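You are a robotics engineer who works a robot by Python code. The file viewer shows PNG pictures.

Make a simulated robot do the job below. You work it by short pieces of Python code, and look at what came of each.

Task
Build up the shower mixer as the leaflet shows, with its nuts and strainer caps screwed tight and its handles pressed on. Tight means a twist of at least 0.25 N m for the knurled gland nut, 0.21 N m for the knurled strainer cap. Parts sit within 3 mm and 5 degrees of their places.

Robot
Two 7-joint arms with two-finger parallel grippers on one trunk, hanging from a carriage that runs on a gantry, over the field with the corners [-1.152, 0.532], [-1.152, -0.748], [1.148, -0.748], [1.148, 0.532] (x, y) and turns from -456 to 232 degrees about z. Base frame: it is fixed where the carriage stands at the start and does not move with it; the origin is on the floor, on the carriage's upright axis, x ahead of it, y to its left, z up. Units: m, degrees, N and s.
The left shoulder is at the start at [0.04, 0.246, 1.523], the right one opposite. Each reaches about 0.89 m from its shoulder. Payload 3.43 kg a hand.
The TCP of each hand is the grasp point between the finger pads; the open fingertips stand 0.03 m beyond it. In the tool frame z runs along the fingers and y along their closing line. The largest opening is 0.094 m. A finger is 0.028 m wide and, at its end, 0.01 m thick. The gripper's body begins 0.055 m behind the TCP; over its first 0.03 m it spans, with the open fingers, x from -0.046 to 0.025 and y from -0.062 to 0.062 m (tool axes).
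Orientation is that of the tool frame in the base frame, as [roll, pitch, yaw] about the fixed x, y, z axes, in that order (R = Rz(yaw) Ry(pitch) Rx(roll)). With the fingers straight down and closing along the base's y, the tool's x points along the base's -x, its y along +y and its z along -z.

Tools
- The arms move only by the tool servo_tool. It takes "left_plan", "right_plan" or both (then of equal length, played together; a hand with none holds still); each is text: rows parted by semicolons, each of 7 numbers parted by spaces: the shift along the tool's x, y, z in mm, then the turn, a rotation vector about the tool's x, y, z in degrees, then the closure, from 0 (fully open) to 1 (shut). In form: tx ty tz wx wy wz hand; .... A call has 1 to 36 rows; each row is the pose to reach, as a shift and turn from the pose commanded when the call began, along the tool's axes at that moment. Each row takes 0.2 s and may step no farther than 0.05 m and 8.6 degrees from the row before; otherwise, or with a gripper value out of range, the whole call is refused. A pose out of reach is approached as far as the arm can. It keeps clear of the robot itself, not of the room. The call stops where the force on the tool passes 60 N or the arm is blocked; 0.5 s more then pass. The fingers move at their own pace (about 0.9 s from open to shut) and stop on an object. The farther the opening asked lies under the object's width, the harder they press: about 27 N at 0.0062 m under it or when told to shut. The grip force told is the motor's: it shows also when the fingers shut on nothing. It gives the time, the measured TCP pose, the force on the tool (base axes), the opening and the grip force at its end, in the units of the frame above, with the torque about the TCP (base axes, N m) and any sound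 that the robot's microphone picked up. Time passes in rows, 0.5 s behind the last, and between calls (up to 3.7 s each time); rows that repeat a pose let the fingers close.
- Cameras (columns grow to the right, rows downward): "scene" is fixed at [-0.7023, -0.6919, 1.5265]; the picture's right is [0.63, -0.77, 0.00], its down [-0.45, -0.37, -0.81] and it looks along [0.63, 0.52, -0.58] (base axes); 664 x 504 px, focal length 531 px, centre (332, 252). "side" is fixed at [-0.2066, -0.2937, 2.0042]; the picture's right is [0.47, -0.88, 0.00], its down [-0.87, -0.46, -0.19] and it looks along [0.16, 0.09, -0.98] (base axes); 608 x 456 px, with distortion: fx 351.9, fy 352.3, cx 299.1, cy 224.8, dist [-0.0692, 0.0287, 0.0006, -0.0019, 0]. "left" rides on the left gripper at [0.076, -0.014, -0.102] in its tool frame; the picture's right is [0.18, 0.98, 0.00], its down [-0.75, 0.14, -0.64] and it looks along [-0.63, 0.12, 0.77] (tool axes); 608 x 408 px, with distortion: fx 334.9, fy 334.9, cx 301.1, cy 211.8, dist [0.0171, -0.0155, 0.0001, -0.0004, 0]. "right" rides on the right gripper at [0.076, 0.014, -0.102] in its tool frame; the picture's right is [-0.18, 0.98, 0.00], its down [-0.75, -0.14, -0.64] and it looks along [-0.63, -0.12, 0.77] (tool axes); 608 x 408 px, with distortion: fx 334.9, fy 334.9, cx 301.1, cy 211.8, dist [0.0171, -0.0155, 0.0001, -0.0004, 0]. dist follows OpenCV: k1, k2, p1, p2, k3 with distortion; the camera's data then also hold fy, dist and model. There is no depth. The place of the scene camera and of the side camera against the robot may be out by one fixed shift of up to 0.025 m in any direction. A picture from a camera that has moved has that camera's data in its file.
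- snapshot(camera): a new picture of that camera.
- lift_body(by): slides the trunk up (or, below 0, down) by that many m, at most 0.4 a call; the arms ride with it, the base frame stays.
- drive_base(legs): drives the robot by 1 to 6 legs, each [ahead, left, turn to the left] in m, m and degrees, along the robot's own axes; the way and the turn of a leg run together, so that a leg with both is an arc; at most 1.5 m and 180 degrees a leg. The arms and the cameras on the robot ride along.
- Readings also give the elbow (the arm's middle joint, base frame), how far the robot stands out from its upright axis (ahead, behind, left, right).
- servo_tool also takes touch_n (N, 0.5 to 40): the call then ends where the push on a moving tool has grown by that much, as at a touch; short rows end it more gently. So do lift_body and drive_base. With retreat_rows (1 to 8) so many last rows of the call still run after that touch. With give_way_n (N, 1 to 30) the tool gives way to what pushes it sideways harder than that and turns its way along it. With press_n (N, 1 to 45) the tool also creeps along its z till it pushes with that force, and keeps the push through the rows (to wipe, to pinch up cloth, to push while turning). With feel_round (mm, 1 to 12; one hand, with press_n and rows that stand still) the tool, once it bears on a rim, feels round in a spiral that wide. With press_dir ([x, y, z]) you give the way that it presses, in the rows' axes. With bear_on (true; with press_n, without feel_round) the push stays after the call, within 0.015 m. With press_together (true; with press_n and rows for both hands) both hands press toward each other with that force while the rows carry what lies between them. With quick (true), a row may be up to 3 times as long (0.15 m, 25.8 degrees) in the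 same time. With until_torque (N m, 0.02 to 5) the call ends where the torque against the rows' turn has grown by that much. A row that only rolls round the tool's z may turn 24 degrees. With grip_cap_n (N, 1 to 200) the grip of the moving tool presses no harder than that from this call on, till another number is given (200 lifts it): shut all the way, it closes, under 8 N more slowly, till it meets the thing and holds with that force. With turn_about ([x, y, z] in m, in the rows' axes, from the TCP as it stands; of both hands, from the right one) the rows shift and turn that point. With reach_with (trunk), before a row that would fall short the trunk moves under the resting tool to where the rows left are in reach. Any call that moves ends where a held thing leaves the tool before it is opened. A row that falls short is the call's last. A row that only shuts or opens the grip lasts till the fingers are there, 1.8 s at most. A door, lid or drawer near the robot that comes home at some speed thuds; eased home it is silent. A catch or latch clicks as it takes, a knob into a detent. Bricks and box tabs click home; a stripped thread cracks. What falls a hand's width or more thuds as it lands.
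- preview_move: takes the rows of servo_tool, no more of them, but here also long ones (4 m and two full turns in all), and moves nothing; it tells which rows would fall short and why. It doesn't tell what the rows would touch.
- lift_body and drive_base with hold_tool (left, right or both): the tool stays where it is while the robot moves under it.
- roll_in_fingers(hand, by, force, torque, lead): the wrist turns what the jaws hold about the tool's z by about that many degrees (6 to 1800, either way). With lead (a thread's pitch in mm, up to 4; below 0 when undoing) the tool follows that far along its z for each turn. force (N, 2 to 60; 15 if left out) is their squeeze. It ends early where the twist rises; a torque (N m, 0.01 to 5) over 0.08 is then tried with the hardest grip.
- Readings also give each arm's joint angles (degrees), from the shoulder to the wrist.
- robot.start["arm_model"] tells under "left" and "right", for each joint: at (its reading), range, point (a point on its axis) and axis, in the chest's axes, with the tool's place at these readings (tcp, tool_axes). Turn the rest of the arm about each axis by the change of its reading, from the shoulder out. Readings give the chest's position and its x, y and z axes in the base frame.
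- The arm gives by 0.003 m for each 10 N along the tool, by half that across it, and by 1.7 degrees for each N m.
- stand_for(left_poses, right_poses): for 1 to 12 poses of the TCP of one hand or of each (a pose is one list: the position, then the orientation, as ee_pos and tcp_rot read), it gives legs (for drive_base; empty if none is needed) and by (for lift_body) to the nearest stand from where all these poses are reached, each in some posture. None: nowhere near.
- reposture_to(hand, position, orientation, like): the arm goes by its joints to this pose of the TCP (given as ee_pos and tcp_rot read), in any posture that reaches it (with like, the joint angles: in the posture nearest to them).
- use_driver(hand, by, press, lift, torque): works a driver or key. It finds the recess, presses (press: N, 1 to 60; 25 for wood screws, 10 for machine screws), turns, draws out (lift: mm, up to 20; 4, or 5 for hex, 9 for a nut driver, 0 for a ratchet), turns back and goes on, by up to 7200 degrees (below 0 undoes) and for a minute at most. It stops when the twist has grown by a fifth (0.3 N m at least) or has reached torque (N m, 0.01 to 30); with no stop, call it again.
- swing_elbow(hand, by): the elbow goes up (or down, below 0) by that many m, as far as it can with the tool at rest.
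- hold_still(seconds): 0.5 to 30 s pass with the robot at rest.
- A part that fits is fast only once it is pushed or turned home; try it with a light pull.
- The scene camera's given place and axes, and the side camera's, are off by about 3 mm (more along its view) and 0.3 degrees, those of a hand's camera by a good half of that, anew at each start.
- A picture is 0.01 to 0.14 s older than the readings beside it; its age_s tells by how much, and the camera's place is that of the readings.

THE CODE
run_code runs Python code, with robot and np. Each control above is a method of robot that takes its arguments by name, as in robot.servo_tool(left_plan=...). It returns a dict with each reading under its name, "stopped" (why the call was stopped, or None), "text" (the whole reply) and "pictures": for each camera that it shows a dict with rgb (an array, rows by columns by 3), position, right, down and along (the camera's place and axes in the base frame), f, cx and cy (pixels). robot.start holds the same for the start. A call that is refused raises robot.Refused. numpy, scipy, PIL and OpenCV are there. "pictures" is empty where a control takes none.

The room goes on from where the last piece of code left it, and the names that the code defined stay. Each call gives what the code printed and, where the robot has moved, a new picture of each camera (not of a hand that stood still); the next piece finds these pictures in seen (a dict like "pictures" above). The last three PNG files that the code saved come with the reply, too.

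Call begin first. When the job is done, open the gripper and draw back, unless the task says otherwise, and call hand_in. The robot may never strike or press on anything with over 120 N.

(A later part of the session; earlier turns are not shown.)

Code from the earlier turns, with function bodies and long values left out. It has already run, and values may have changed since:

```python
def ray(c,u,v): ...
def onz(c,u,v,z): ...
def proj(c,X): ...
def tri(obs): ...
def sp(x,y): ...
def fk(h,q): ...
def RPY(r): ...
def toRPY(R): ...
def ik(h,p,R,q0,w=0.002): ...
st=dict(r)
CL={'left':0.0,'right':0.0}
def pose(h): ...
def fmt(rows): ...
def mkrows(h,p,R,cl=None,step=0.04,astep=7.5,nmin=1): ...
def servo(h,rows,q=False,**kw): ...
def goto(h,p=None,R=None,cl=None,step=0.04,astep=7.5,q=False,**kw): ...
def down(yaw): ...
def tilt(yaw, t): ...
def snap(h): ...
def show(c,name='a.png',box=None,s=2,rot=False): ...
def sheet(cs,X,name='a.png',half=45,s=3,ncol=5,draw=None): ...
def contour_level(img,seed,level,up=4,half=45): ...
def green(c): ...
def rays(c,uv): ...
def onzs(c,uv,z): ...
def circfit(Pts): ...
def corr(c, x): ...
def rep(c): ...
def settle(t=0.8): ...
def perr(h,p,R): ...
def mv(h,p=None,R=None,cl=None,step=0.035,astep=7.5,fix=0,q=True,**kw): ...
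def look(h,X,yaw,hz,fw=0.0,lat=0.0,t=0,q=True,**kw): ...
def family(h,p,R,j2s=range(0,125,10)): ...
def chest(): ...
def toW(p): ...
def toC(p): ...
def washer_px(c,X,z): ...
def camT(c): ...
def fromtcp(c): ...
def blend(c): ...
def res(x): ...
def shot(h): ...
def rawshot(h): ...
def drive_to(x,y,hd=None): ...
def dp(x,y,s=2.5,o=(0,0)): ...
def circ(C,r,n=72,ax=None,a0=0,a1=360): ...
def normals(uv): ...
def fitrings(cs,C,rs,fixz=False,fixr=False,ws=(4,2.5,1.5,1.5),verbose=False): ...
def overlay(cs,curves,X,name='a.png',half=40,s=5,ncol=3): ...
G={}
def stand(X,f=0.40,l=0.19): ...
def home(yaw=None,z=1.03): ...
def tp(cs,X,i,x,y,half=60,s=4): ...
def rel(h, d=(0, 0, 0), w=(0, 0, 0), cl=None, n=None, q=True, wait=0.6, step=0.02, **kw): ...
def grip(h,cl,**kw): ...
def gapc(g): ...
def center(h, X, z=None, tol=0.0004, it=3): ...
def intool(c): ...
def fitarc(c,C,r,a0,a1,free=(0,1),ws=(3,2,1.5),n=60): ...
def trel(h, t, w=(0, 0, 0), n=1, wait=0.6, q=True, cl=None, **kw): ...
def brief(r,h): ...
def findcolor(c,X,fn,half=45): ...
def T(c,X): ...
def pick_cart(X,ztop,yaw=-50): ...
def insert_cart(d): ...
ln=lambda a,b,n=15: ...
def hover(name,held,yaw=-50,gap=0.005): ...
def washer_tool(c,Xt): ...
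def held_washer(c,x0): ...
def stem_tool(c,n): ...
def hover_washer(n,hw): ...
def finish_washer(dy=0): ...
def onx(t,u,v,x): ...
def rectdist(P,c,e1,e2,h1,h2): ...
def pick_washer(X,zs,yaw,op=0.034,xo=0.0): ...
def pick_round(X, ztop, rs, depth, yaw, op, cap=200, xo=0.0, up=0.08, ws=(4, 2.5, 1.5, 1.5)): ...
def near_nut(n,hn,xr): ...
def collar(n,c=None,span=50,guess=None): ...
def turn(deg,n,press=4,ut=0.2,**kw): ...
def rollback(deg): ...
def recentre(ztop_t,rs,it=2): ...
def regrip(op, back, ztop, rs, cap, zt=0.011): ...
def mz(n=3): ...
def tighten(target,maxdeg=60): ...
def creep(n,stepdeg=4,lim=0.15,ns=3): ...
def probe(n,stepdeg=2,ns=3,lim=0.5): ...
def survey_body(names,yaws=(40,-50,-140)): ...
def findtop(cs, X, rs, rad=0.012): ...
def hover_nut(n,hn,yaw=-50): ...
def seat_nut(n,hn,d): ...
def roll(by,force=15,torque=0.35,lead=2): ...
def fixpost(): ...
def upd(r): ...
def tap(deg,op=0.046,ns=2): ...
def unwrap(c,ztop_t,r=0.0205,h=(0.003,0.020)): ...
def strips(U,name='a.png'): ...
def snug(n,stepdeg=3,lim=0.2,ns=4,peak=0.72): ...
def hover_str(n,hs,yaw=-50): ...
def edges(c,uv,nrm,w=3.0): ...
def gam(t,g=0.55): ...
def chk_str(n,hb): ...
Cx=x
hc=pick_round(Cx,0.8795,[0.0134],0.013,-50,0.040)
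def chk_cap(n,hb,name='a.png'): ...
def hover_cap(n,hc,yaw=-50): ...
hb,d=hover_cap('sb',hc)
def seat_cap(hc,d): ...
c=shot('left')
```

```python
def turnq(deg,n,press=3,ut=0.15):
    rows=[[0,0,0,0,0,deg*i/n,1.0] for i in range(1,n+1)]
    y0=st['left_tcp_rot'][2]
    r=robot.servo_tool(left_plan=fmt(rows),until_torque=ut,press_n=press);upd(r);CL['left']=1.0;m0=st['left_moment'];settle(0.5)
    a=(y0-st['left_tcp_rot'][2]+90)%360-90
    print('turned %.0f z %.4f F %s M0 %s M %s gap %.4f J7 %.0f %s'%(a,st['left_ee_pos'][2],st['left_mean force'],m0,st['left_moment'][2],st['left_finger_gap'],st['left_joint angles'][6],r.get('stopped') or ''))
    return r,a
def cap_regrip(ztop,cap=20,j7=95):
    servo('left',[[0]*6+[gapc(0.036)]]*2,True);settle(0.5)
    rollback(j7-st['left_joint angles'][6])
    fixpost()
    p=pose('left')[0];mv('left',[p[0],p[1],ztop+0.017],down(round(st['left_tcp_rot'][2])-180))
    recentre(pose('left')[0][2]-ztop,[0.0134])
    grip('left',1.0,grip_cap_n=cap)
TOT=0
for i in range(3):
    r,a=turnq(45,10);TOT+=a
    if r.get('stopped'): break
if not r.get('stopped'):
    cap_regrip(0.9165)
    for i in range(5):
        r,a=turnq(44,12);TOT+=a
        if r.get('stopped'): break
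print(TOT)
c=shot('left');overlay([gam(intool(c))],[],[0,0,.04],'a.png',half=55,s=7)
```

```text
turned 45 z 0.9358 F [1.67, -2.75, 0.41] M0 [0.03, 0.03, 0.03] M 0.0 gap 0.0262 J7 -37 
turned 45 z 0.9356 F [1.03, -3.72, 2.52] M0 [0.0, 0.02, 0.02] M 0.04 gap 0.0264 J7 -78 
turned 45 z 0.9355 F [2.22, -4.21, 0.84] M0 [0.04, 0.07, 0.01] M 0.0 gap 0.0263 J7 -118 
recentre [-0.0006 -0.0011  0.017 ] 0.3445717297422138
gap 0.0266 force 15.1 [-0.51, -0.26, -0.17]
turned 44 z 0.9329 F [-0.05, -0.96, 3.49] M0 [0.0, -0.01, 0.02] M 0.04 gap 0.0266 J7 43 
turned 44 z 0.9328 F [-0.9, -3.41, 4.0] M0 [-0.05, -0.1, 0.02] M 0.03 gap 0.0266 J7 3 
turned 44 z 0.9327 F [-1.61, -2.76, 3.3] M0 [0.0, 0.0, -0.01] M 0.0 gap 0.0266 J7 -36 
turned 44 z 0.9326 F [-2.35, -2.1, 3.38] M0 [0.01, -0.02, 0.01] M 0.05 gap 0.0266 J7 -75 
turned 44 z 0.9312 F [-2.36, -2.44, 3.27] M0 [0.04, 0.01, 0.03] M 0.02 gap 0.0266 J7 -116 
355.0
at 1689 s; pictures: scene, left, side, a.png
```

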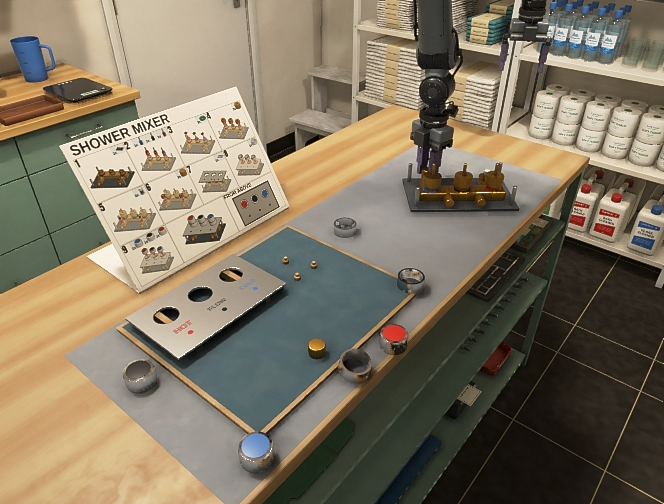

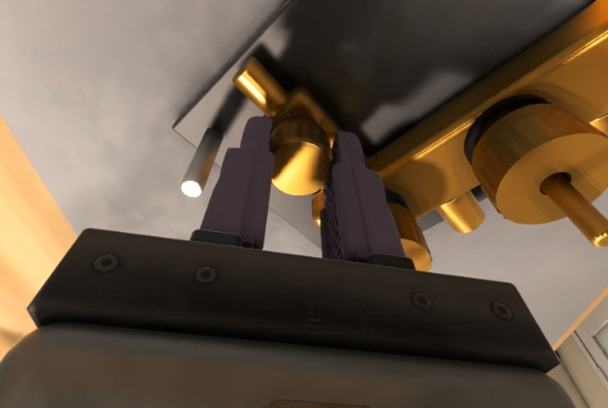

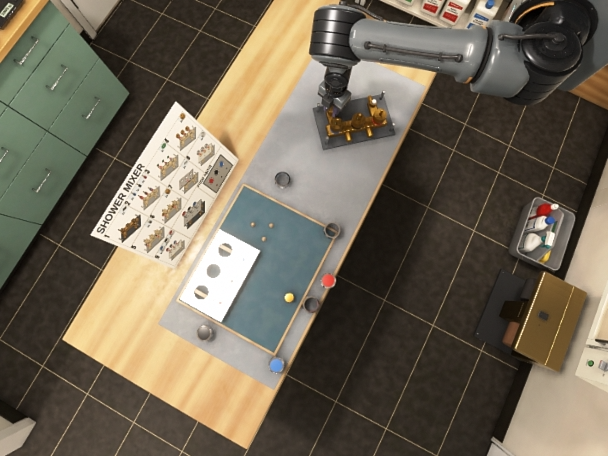

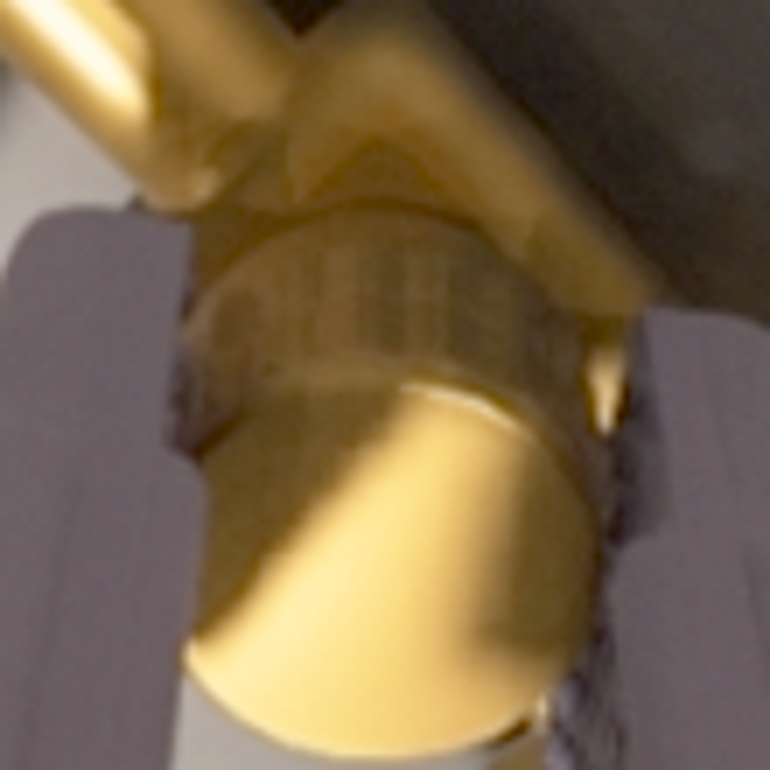

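```python
zt=0.9152
for k in range(3):
    cap_regrip(zt)
    for i in range(5):
        r,a=turnq(44,14);TOT+=a
        if r.get('stopped'): break
    if r.get('stopped'): break
    zt-=0.0009
print(TOT)
c=shot('left');overlay([gam(intool(c))],[],[0,0,.04],'a.png',half=55,s=7)
```

```text
recentre [ 0.0004 -0.0009  0.0178] 0.28245838785647626
gap 0.0272 force 15.7 [0.05, -0.04, 0.11]
turned 44 z 0.9320 F [0.64, -3.07, 4.18] M0 [-0.02, 0.04, 0.05] M 0.05 gap 0.0272 J7 34 
turned 44 z 0.9316 F [-0.18, -3.38, 4.47] M0 [-0.17, 0.04, 0.02] M 0.02 gap 0.0273 J7 -5 
turned 44 z 0.9312 F [-1.45, -2.55, 1.31] M0 [-0.02, -0.01, 0.01] M 0.01 gap 0.0273 J7 -44 
turned 44 z 0.9320 F [-0.69, -2.87, 3.48] M0 [-0.01, 0.0, 0.01] M 0.01 gap 0.0273 J7 -82 
turned 44 z 0.9319 F [-2.18, -2.25, 3.32] M0 [-0.01, 0.03, 0.04] M 0.0 gap 0.0273 J7 -125 
recentre [ 0.0005 -0.001   0.0171] 0.2778983560026692
gap 0.0274 force 15.6 [-0.08, 0.59, -0.18]
turned 44 z 0.9313 F [1.08, -1.92, 0.52] M0 [0.01, 0.02, 0.06] M -0.03 gap 0.0274 J7 34 
turned 44 z 0.9310 F [0.17, -3.32, 4.02] M0 [-0.03, -0.07, 0.04] M 0.04 gap 0.0273 J7 -6 
turned 44 z 0.9305 F [-1.54, -2.76, 3.64] M0 [-0.06, 0.0, 0.04] M 0.02 gap 0.0273 J7 -45 
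turned 44 z 0.9303 F [-0.95, -2.85, 3.5] M0 [0.01, 0.03, 0.04] M -0.01 gap 0.0272 J7 -83 
turned 44 z 0.9308 F [-1.97, -1.77, 3.69] M0 [-0.01, 0.03, 0.03] M 0.01 gap 0.0272 J7 -125 
recentre [ 0.0003 -0.0006  0.0164] 0.34016193066134354
gap 0.0269 force 15.7 [0.06, -0.27, 0.14]
turned 44 z 0.9306 F [0.77, -1.85, 3.16] M0 [0.01, 0.06, 0.06] M 0.03 gap 0.0269 J7 34 
turned 44 z 0.9304 F [-0.09, -3.2, 3.5] M0 [0.01, -0.02, 0.01] M 0.06 gap 0.0269 J7 -6 
turned 44 z 0.9287 F [-2.24, -2.07, 3.68] M0 [0.0, 0.03, -0.01] M -0.02 gap 0.0269 J7 -44 
turned 44 z 0.9286 F [-1.59, -3.09, 4.33] M0 [0.02, -0.03, 0.06] M 0.02 gap 0.0269 J7 -83 
turned 44 z 0.9283 F [-2.36, -1.14, 3.68] M0 [-0.08, -0.01, 0.04] M 0.01 gap 0.0269 J7 -124 
1014.8000000000001
at 1783 s; pictures: scene, left, side, a.png
```

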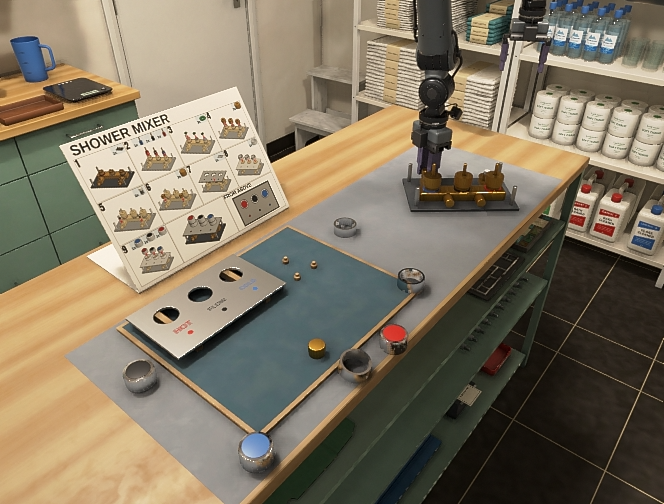

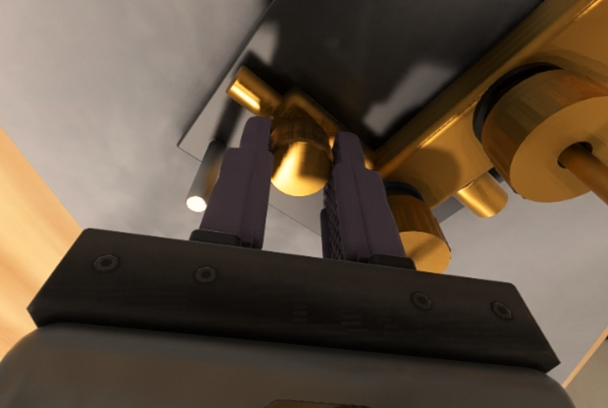

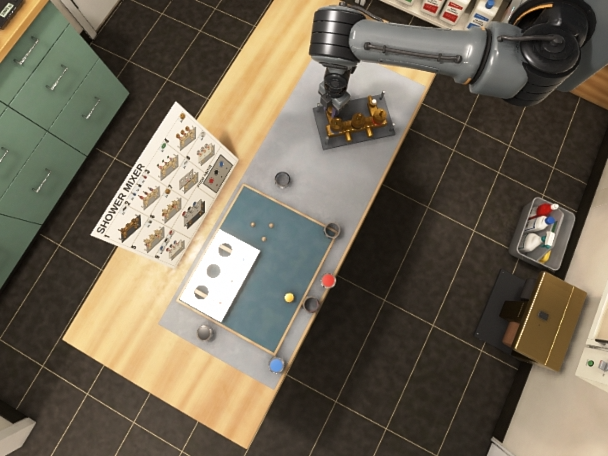

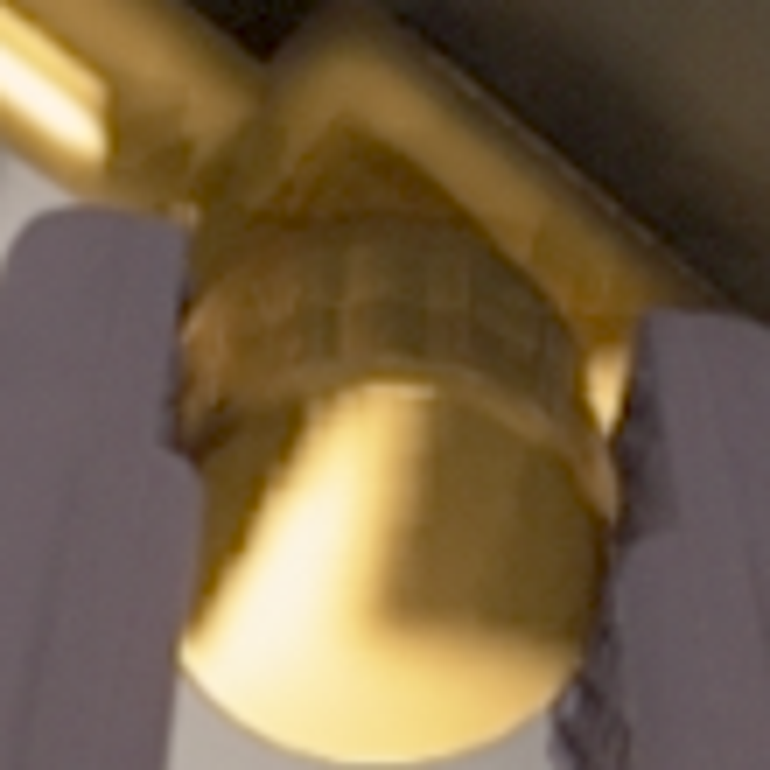

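```python
import inspect
cap_regrip(0.912)
for k in range(4):
    r,a=turnq(44,14);TOT+=a
    if r.get('stopped') or abs(st['left_moment'][2])>0.1: break
print(TOT)
```

```text
recentre [ 0.0006 -0.0004  0.0167] 0.30455504207004425
gap 0.0268 force 14.9 [-0.06, 0.05, 0.32]
turned 44 z 0.9285 F [-1.57, -1.7, 3.8] M0 [0.03, -0.01, 0.06] M 0.03 gap 0.0268 J7 34 
turned 44 z 0.9283 F [-0.94, -3.73, 3.94] M0 [-0.04, -0.01, 0.16] M 0.1 gap 0.0268 J7 -6 
turned 12 z 0.9288 F [-2.18, -1.31, -0.06] M0 [-0.02, 0.05, -0.02] M -0.03 gap 0.0268 J7 -16 stopped in row 5 (left hand): the torque grew by the amount asked; the commanded pose is now the measured one
1114.8
at 1808 s; pictures: scene, left, side
```

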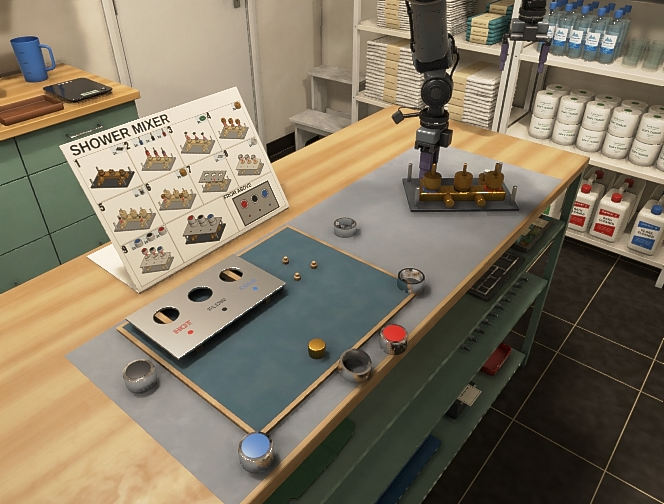

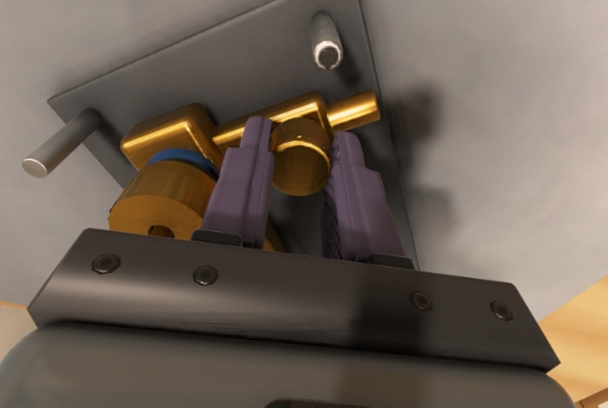

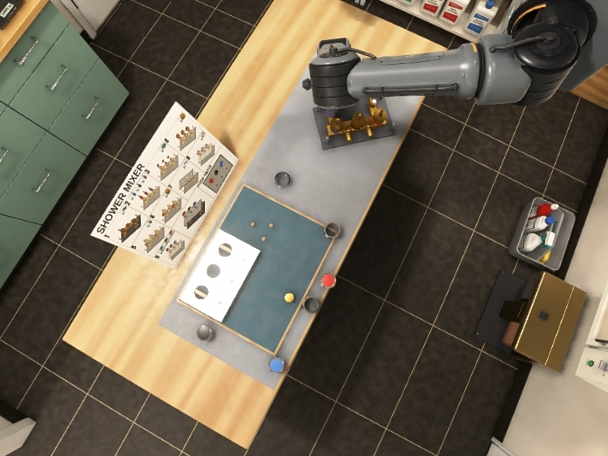

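```python
grip('left',1.0,grip_cap_n=200)
probe(8,stepdeg=3,ns=2,lim=0.36)
```

```text
gap 0.0264 force 27.1 [-0.2, -0.3, 0.3]
96.6 0.09 [0.09, 0.02] [-0.02, 0.04] 0.0264 []
93.6 0.17 [0.05, 0.06] [-0.04, 0.0] 0.0264 []
90.5 0.2 [0.07, 0.07] [0.02, -0.02] 0.0264 []
87.5 0.26 [0.06, 0.06] [-0.02, 0.06] 0.0264 []
84.5 0.19 [0.03, 0.04] [-0.05, -0.01] 0.0264 []
81.8 0.22 [0.06, 0.04] [0.08, 0.09] 0.0264 []
78.5 0.22 [0.08, 0.07] [0.04, 0.02] 0.0264 []
75.4 0.15 [0.06, 0.07] [-0.01, -0.01] 0.0264 []
[0.1875 0.0625 0.0537]
at 1823 s; pictures: scene, left, side
```

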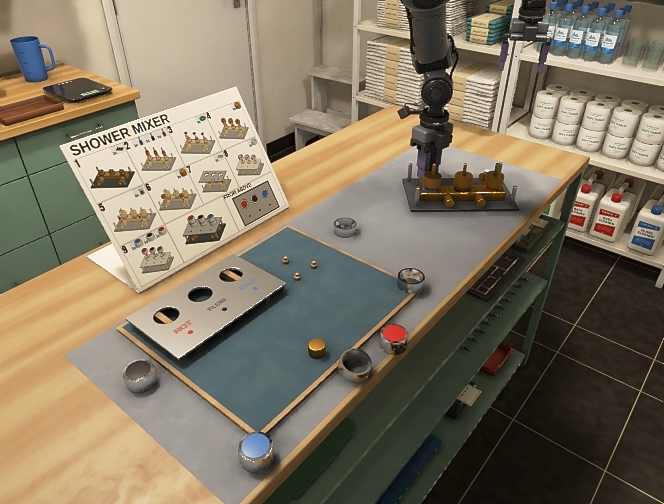

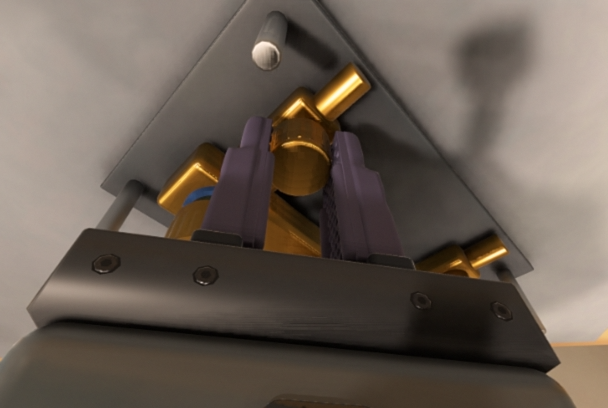

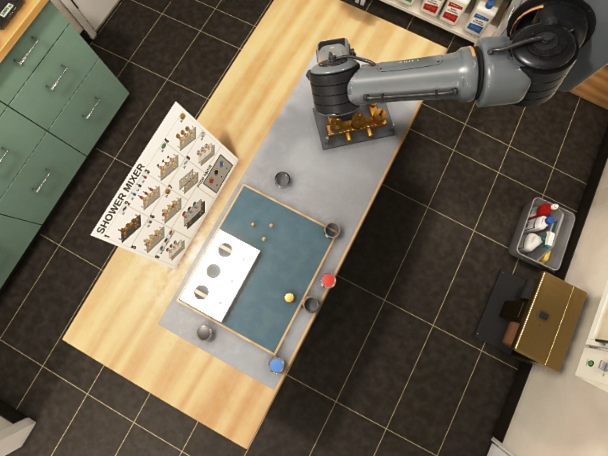

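```python
TOT+=24
probe(10,stepdeg=3,ns=2,lim=0.33)
```

```text
72.5 0.18 [0.15, 0.09] [-0.05, -0.13] 0.0264 []
69.8 0.3 [0.05, 0.08] [-0.02, 0.02] 0.0264 []
66.7 0.21 [0.07, 0.08] [0.03, 0.09] 0.0264 []
63.6 0.21 [0.11, 0.07] [-0.05, -0.05] 0.0264 []
60.5 0.22 [0.05, 0.09] [-0.02, -0.01] 0.0264 []
57.7 0.18 [0.07, 0.12] [-0.08, 0.02] 0.0264 []
54.5 0.19 [0.11, 0.05] [-0.02, -0.04] 0.0264 []
51.5 0.24 [0.11, 0.08] [0.08, 0.01] 0.0264 []
48.6 0.29 [0.13, 0.07] [-0.05, 0.03] 0.0264 []
45.4 0.3 [0.11, 0.09] [0.0, 0.0] 0.0264 []
[0.232 0.096 0.082]
at 1840 s; pictures: scene, left, side
```

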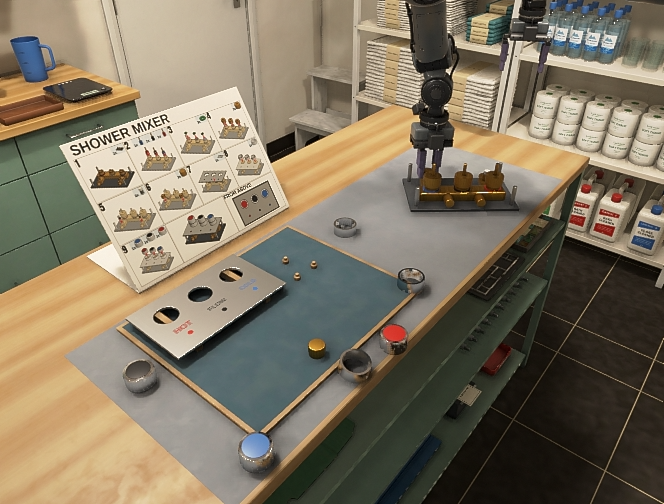

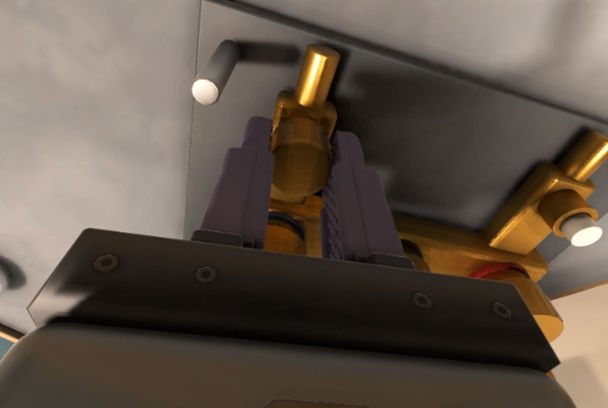

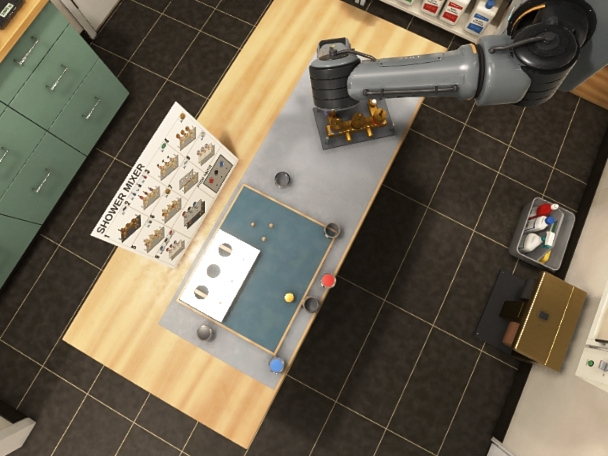

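```python
TOT+=30
c0=shot('left')
rows=[[0,0,0,0,0,1.0*i,1.0] for i in range(1,21)]
r=robot.servo_tool(left_plan=fmt(rows),until_torque=0.3);upd(r);print(r['text'])
print(mz(2))
c1=shot('left')
from PIL import Image
im=np.hstack([c0['rgb'][90:220,240:370],c1['rgb'][90:220,240:370]]).astype(float)
im=(np.clip(im/160,0,1)**0.7*255).astype(np.uint8)
Image.fromarray(im).resize((1300,650),Image.BICUBIC).save('a.png')
```

```text
time: 1846.8
left_ee_pos: [0.3933, -0.1134, 0.9286]
left_tcp_rot: [180.0, 0.3, 25.8]
left_wrist_force: [-2.6, -1.2, 2.8]
left_moment: [-0.02, 0.01, 0.29]
left_finger_gap: 0.0263
left_gripper_force: 26.5
left_joint angles: [74.0, 26.9, -124.2, 90.5, -48.8, -14.5, -91.7]
left_elbow: [0.191, -0.1771, 1.3853]
right_ee_pos: [0.8351, -0.1331, 1.0924]
right_tcp_rot: [180.0, -0.1, 29.1]
right_wrist_force: [0.1, 0.7, 0.5]
right_moment: [0.02, 0.03, 0.01]
right_finger_gap: 0.0941
right_gripper_force: 0.0
right_joint angles: [94.4, 52.3, -121.3, 118.1, -63.9, -10.4, 33.6]
right_elbow: [1.0629, -0.2436, 1.4895]
left joints allow a turn about the tool's z of: [90.0, -300.0]
trunk travel left (down, up): [-0.64, 0.141]
robot x, y, heading: [0.5699, -0.5158, 90.1]
stands out: [0.481, 0.094, 0.46, 0.577]
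chest position: [0.5657, -0.5153, 1.4871]
chest axes: [[-0.0024, 1.0, 0.0001], [-1.0, -0.0024, 0.0005], [0.0005, -0.0001, 1.0]]
stops so far: 1
(0.135, [0.15, 0.12])
at 1848 s; pictures: scene, left, side, a.png
```

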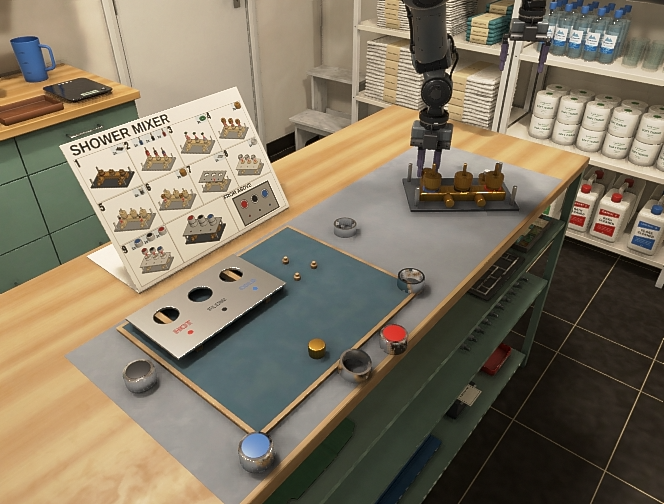

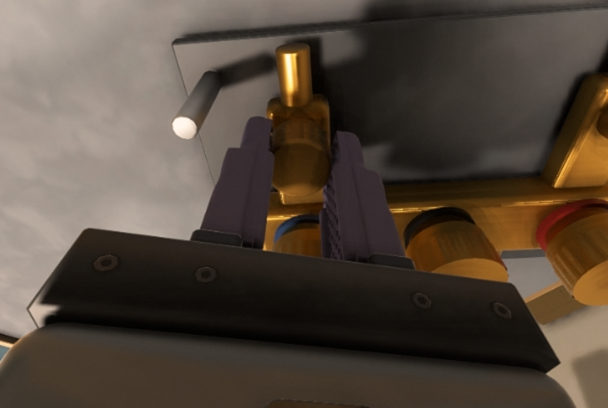

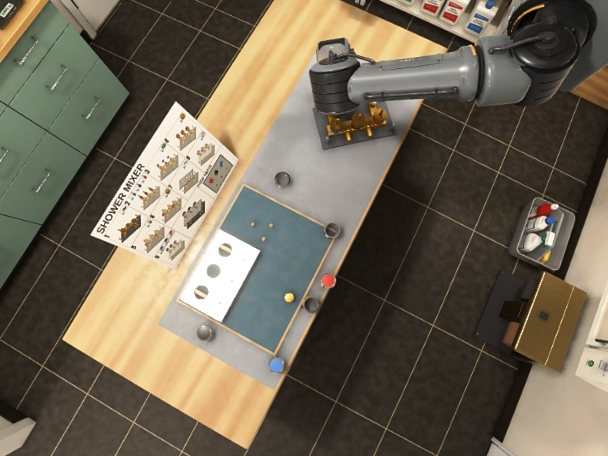

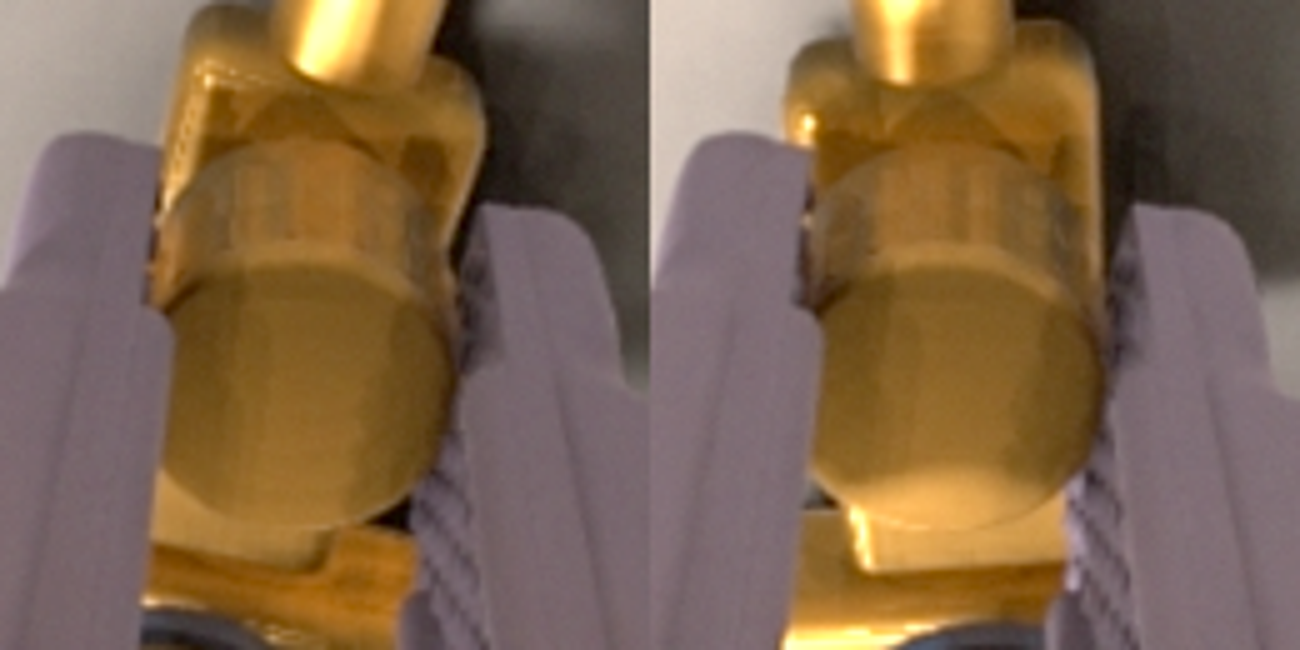

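```python
TOT+=20
for k in range(3):
    rows=[[0,0,0,0,0,1.0*i,1.0] for i in range(1,13)]
    r=robot.servo_tool(left_plan=fmt(rows),until_torque=0.35);upd(r);m0=st['left_moment']
    print(st['left_tcp_rot'],m0,mz(2),st['left_finger_gap'],st['left_ee_pos'],st['left_joint angles'][6],r.get('stopped'),[l for l in r['text'].split('\n') if any(w_ in l.lower() for w_ in('sound','heard','crack','click'))]);TOT+=12
    if r.get('stopped') or m0[2]>0.4: break
```

```text
[-179.9, 0.3, 14.3] [-0.09, -0.06, 0.28] (0.14, [0.15, 0.13]) 0.0266 [0.3941, -0.1129, 0.9289] -102.3 None []
[-180.0, 0.1, 2.2] [0.04, 0.03, 0.32] (0.175, [0.2, 0.15]) 0.0269 [0.3942, -0.1138, 0.9288] -115.7 None []
[179.9, 0.3, -9.9] [0.0, 0.03, 0.27] (0.145, [0.18, 0.11]) 0.0266 [0.3945, -0.114, 0.9288] -128.1 None []
at 1861 s; pictures: scene, left, side
```

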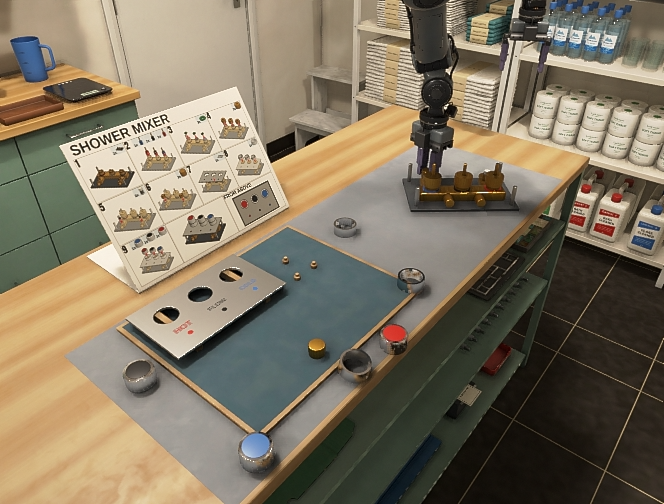

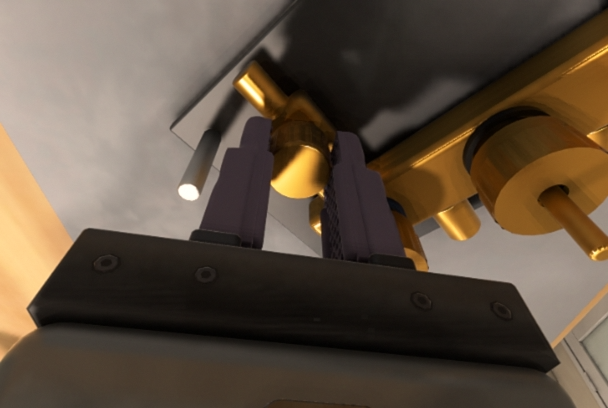

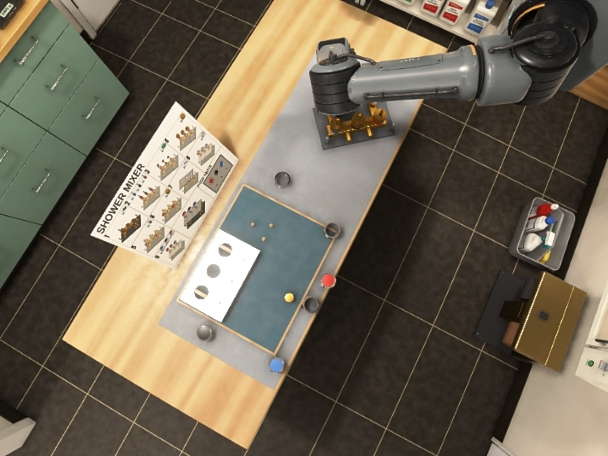

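```python
cap_regrip(0.9115,cap=200,j7=20)
SN=lambda r:[l for l in r['text'].split('\n') if any(w_ in l.lower() for w_ in('sound','heard','crack','click','thud'))]
ims=[shot('left')['rgb'][90:220,240:370]]
for k in range(6):
    rows=[[0,0,0,0,0,2.5*i,1.0] for i in range(1,5)]
    r=robot.servo_tool(left_plan=fmt(rows));upd(r);m0=st['left_moment']
    print(st['left_tcp_rot'],m0,st['left_wrist_force'],mz(1),st['left_finger_gap'],r.get('stopped'),SN(r))
    ims.append(shot('left')['rgb'][90:220,240:370])
im=np.vstack([np.hstack(ims[:3]),np.hstack(ims[3:6])]).astype(float)
im=(np.clip(im/180,0,1)**0.7*255).astype(np.uint8)
Image.fromarray(im).resize((1365,910),Image.BICUBIC).save('a.png')
```

```text
recentre [-0.     -0.0005  0.0168] 0.19103015689430392
gap 0.0265 force 27.6 [0.13, 0.13, 0.25]
[-179.8, -0.1, 128.9] [-0.02, -0.03, 0.38] [-1.0, -0.7, -0.1] (0.19, [0.19]) 0.0263 None []
[-180.0, -0.3, 118.5] [0.03, 0.04, 0.28] [-1.2, -1.5, 0.4] (0.11, [0.11]) 0.0271 None []
[-179.7, -0.1, 108.6] [0.04, -0.02, 0.24] [-2.7, -2.0, 0.7] (0.11, [0.11]) 0.0268 None []
[-179.8, 0.4, 98.2] [-0.02, -0.05, 0.2] [-3.0, -0.9, 0.6] (0.12, [0.12]) 0.0264 None []
[-179.8, 0.2, 88.9] [-0.05, 0.01, 0.41] [-2.8, -0.7, 1.2] (0.39, [0.39]) 0.0263 None []
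[-179.6, 0.0, 78.6] [0.01, 0.09, 0.32] [-2.9, 0.4, 0.2] (0.16, [0.16]) 0.0268 None []
at 1882 s; pictures: scene, left, side, a.png
```

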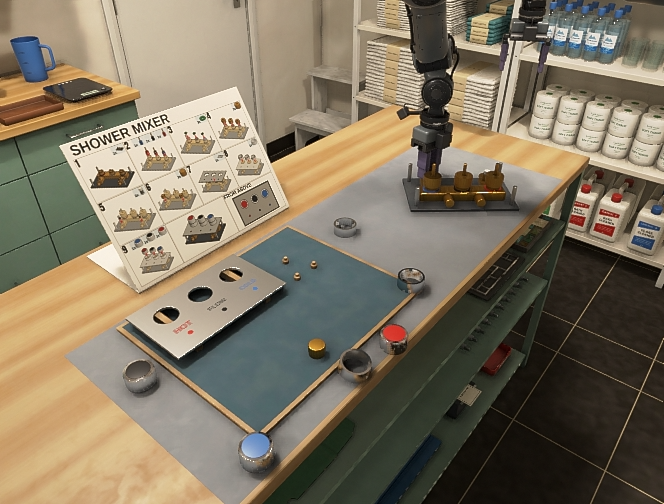

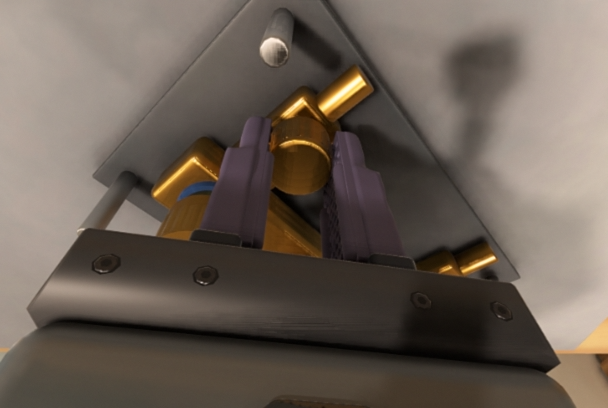

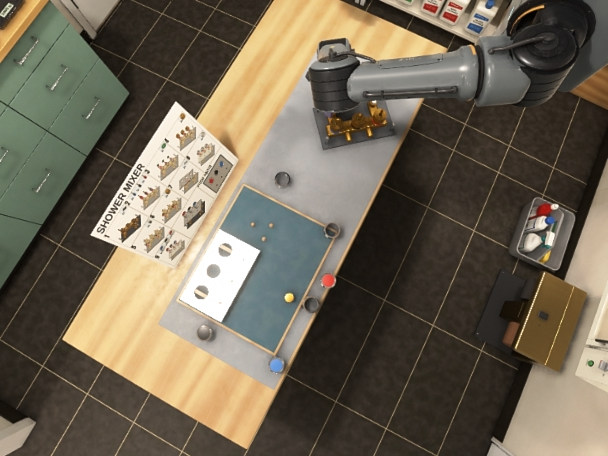

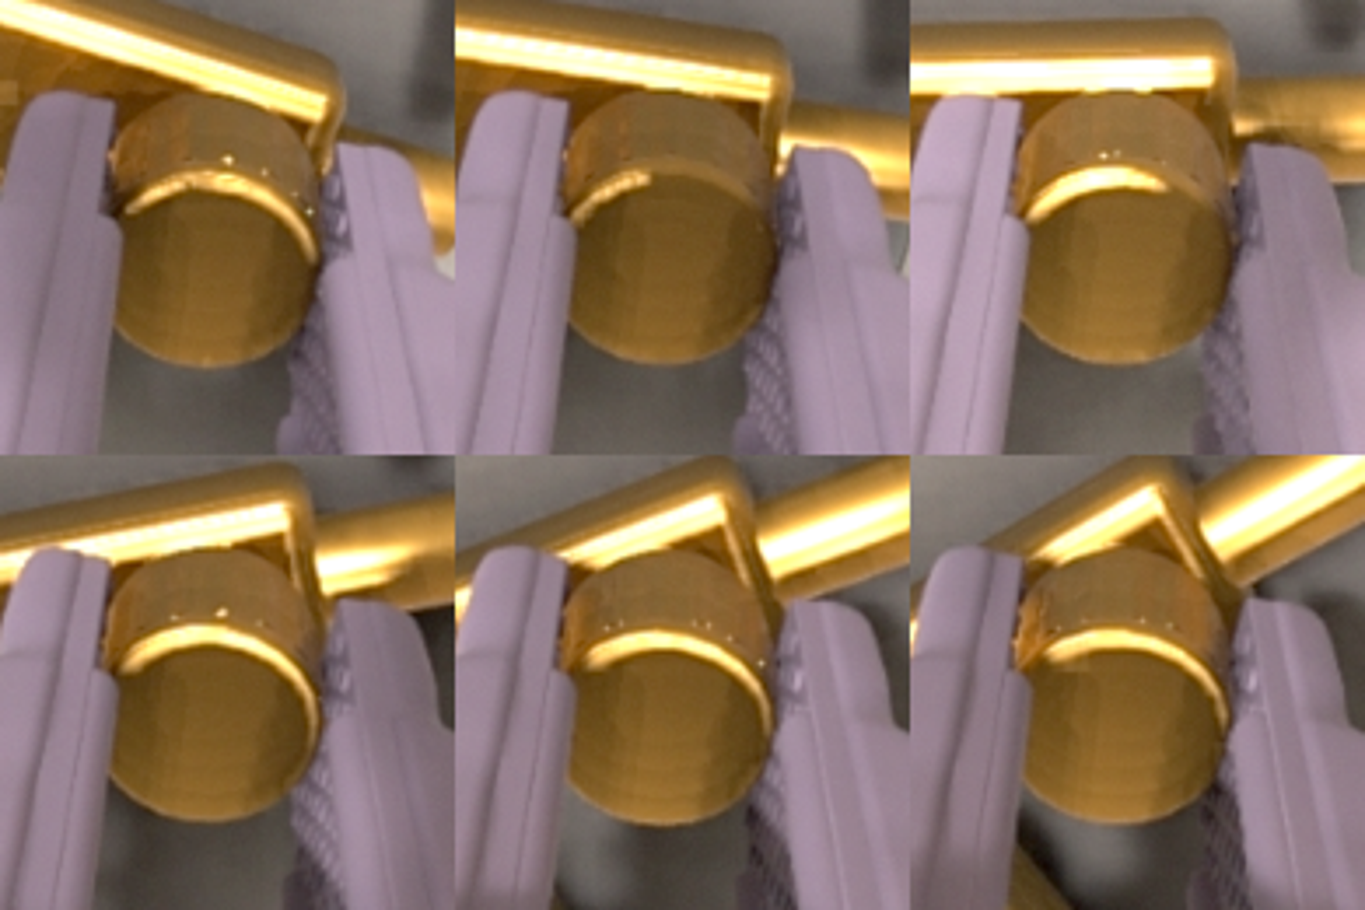

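```python
for k in range(16):
    rows=[[0,0,0,0,0,2.0*i,1.0] for i in range(1,3)]
    r=robot.servo_tool(left_plan=fmt(rows));upd(r);m0=st['left_moment']
    print(st['left_tcp_rot'][2],m0,mz(1)[0],st['left_finger_gap'],r.get('stopped'),SN(r))
    if m0[2]>0.55 or SN(r): break
```

```text
74.5 [-0.04, -0.02, 0.31] 0.23 0.0269 None []
70.3 [0.03, 0.05, 0.27] 0.25 0.0273 None []
66.4 [0.01, 0.05, 0.24] 0.2 0.027 None []
62.3 [0.02, 0.14, 0.25] 0.15 0.0271 None []
58.3 [0.0, 0.04, 0.24] 0.2 0.0269 None []
54.4 [-0.06, 0.02, 0.18] 0.16 0.0268 None []
50.4 [0.0, 0.03, 0.26] 0.17 0.0266 None []
46.5 [-0.06, 0.04, 0.24] 0.21 0.0265 None []
42.5 [0.04, 0.09, 0.2] 0.14 0.0263 None []
38.5 [-0.04, 0.0, 0.32] 0.26 0.0262 None []
34.9 [0.0, 0.03, 0.49] 0.46 0.0264 None []
30.8 [0.0, 0.06, 0.38] 0.37 0.0269 None []
26.6 [0.05, 0.07, 0.34] 0.32 0.0272 None []
22.4 [0.11, 0.1, 0.28] 0.21 0.027 None []
18.5 [0.11, 0.07, 0.23] 0.12 0.0269 None []
14.1 [-0.06, -0.05, 0.13] 0.11 0.027 None []
at 1901 s; pictures: scene, left, side
```

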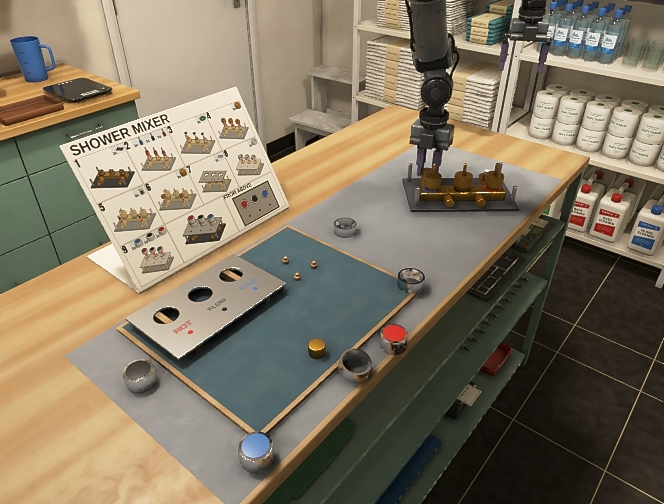

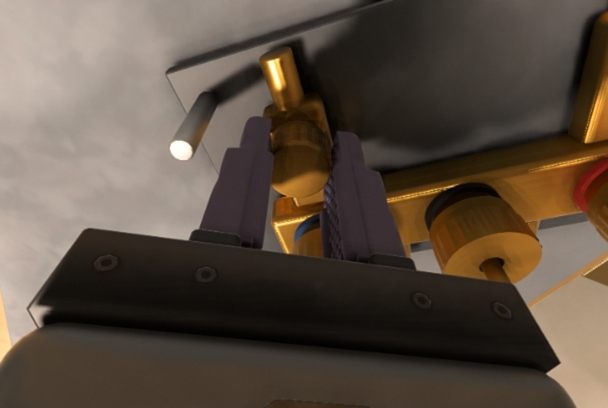

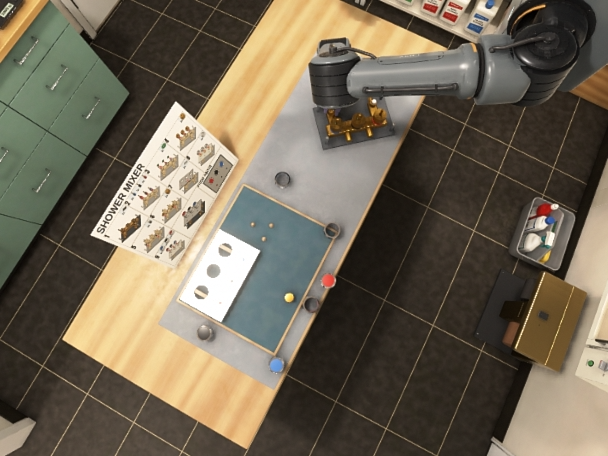

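```python
servo('left',[[0]*6+[gapc(0.037)]]*2,True);settle(0.5)
rel('left',[0,0,0.05],n=4)
rollback(10-st['left_joint angles'][6])
rel('left',[0,0,0.09])
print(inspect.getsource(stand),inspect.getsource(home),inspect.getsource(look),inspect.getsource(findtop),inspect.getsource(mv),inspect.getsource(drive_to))
fixpost();brief(st,'left')
```

```text
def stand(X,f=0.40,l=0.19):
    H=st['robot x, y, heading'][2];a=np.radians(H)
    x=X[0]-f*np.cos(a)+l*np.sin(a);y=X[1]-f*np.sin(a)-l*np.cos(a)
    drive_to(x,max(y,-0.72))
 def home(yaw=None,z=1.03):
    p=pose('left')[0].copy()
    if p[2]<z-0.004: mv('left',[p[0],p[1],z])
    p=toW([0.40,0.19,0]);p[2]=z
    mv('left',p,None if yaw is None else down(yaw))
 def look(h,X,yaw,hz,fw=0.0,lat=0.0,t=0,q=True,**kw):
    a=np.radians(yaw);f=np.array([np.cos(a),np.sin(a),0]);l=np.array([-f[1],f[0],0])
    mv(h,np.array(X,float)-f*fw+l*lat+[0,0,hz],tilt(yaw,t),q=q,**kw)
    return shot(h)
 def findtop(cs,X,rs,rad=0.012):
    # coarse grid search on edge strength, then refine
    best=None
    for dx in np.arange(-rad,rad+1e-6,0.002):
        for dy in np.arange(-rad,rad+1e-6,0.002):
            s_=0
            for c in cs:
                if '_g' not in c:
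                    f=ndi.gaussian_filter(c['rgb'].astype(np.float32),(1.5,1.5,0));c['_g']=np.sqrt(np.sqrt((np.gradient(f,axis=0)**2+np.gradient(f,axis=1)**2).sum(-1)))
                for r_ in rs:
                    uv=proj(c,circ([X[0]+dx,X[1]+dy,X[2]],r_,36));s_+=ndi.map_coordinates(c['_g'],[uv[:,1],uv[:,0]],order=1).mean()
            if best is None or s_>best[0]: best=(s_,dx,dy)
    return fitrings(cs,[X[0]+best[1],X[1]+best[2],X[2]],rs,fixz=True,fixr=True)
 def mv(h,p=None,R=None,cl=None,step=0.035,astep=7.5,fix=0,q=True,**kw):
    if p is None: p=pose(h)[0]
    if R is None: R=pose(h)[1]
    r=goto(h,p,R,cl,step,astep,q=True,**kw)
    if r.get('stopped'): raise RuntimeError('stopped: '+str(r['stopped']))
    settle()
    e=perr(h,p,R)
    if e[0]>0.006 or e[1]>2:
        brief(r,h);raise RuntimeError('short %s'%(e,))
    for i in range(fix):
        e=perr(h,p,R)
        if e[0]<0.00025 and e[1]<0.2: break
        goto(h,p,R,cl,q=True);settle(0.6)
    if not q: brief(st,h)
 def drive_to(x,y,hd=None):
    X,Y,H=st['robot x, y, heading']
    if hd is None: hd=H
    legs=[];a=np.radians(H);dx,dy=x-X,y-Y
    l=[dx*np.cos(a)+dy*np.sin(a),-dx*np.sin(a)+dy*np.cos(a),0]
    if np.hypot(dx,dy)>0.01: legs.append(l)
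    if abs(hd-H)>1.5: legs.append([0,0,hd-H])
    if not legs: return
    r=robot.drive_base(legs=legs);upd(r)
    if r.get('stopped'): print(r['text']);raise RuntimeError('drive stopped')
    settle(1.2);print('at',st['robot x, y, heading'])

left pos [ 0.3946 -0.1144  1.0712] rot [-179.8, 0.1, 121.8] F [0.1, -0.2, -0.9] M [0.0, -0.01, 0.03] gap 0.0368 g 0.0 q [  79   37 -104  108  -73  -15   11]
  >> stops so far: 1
at 1910 s; pictures: scene, left, side
```

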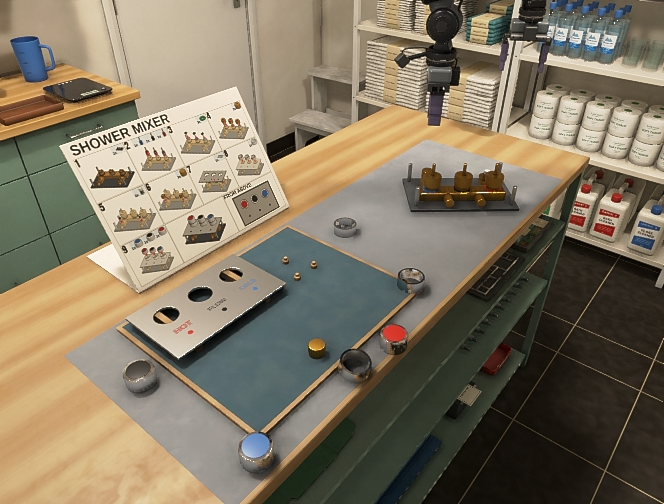

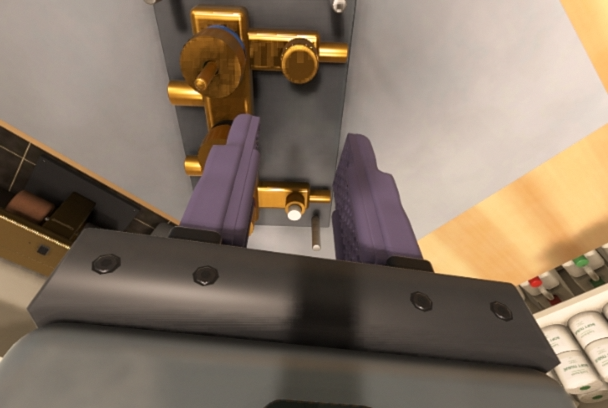

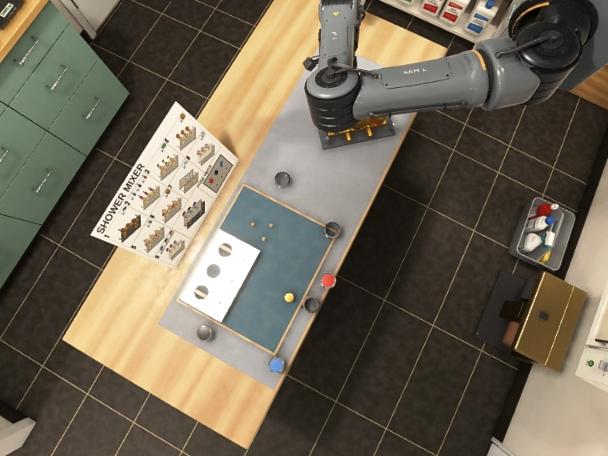

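```python
home(-50,1.07)
Cx=np.array([-0.217,-0.273,0.887])
stand(Cx);fixpost()
cs=[look('left',Cx,yaw,0.13,fw=0.03) for yaw in (-50,-110)]
x,e=findtop(cs,Cx,[0.0134]);print(x,e)
overlay(cs,[circ(x[:3],.0134,36)],x[:3],'a.png',half=50,s=5)
```

```text
at [-0.0249, -0.6734, 90.6]
[-0.2226 -0.2781  0.887   0.0134] 0.25664738051293856
at 1921 s; pictures: scene, right, left, side, a.png
```

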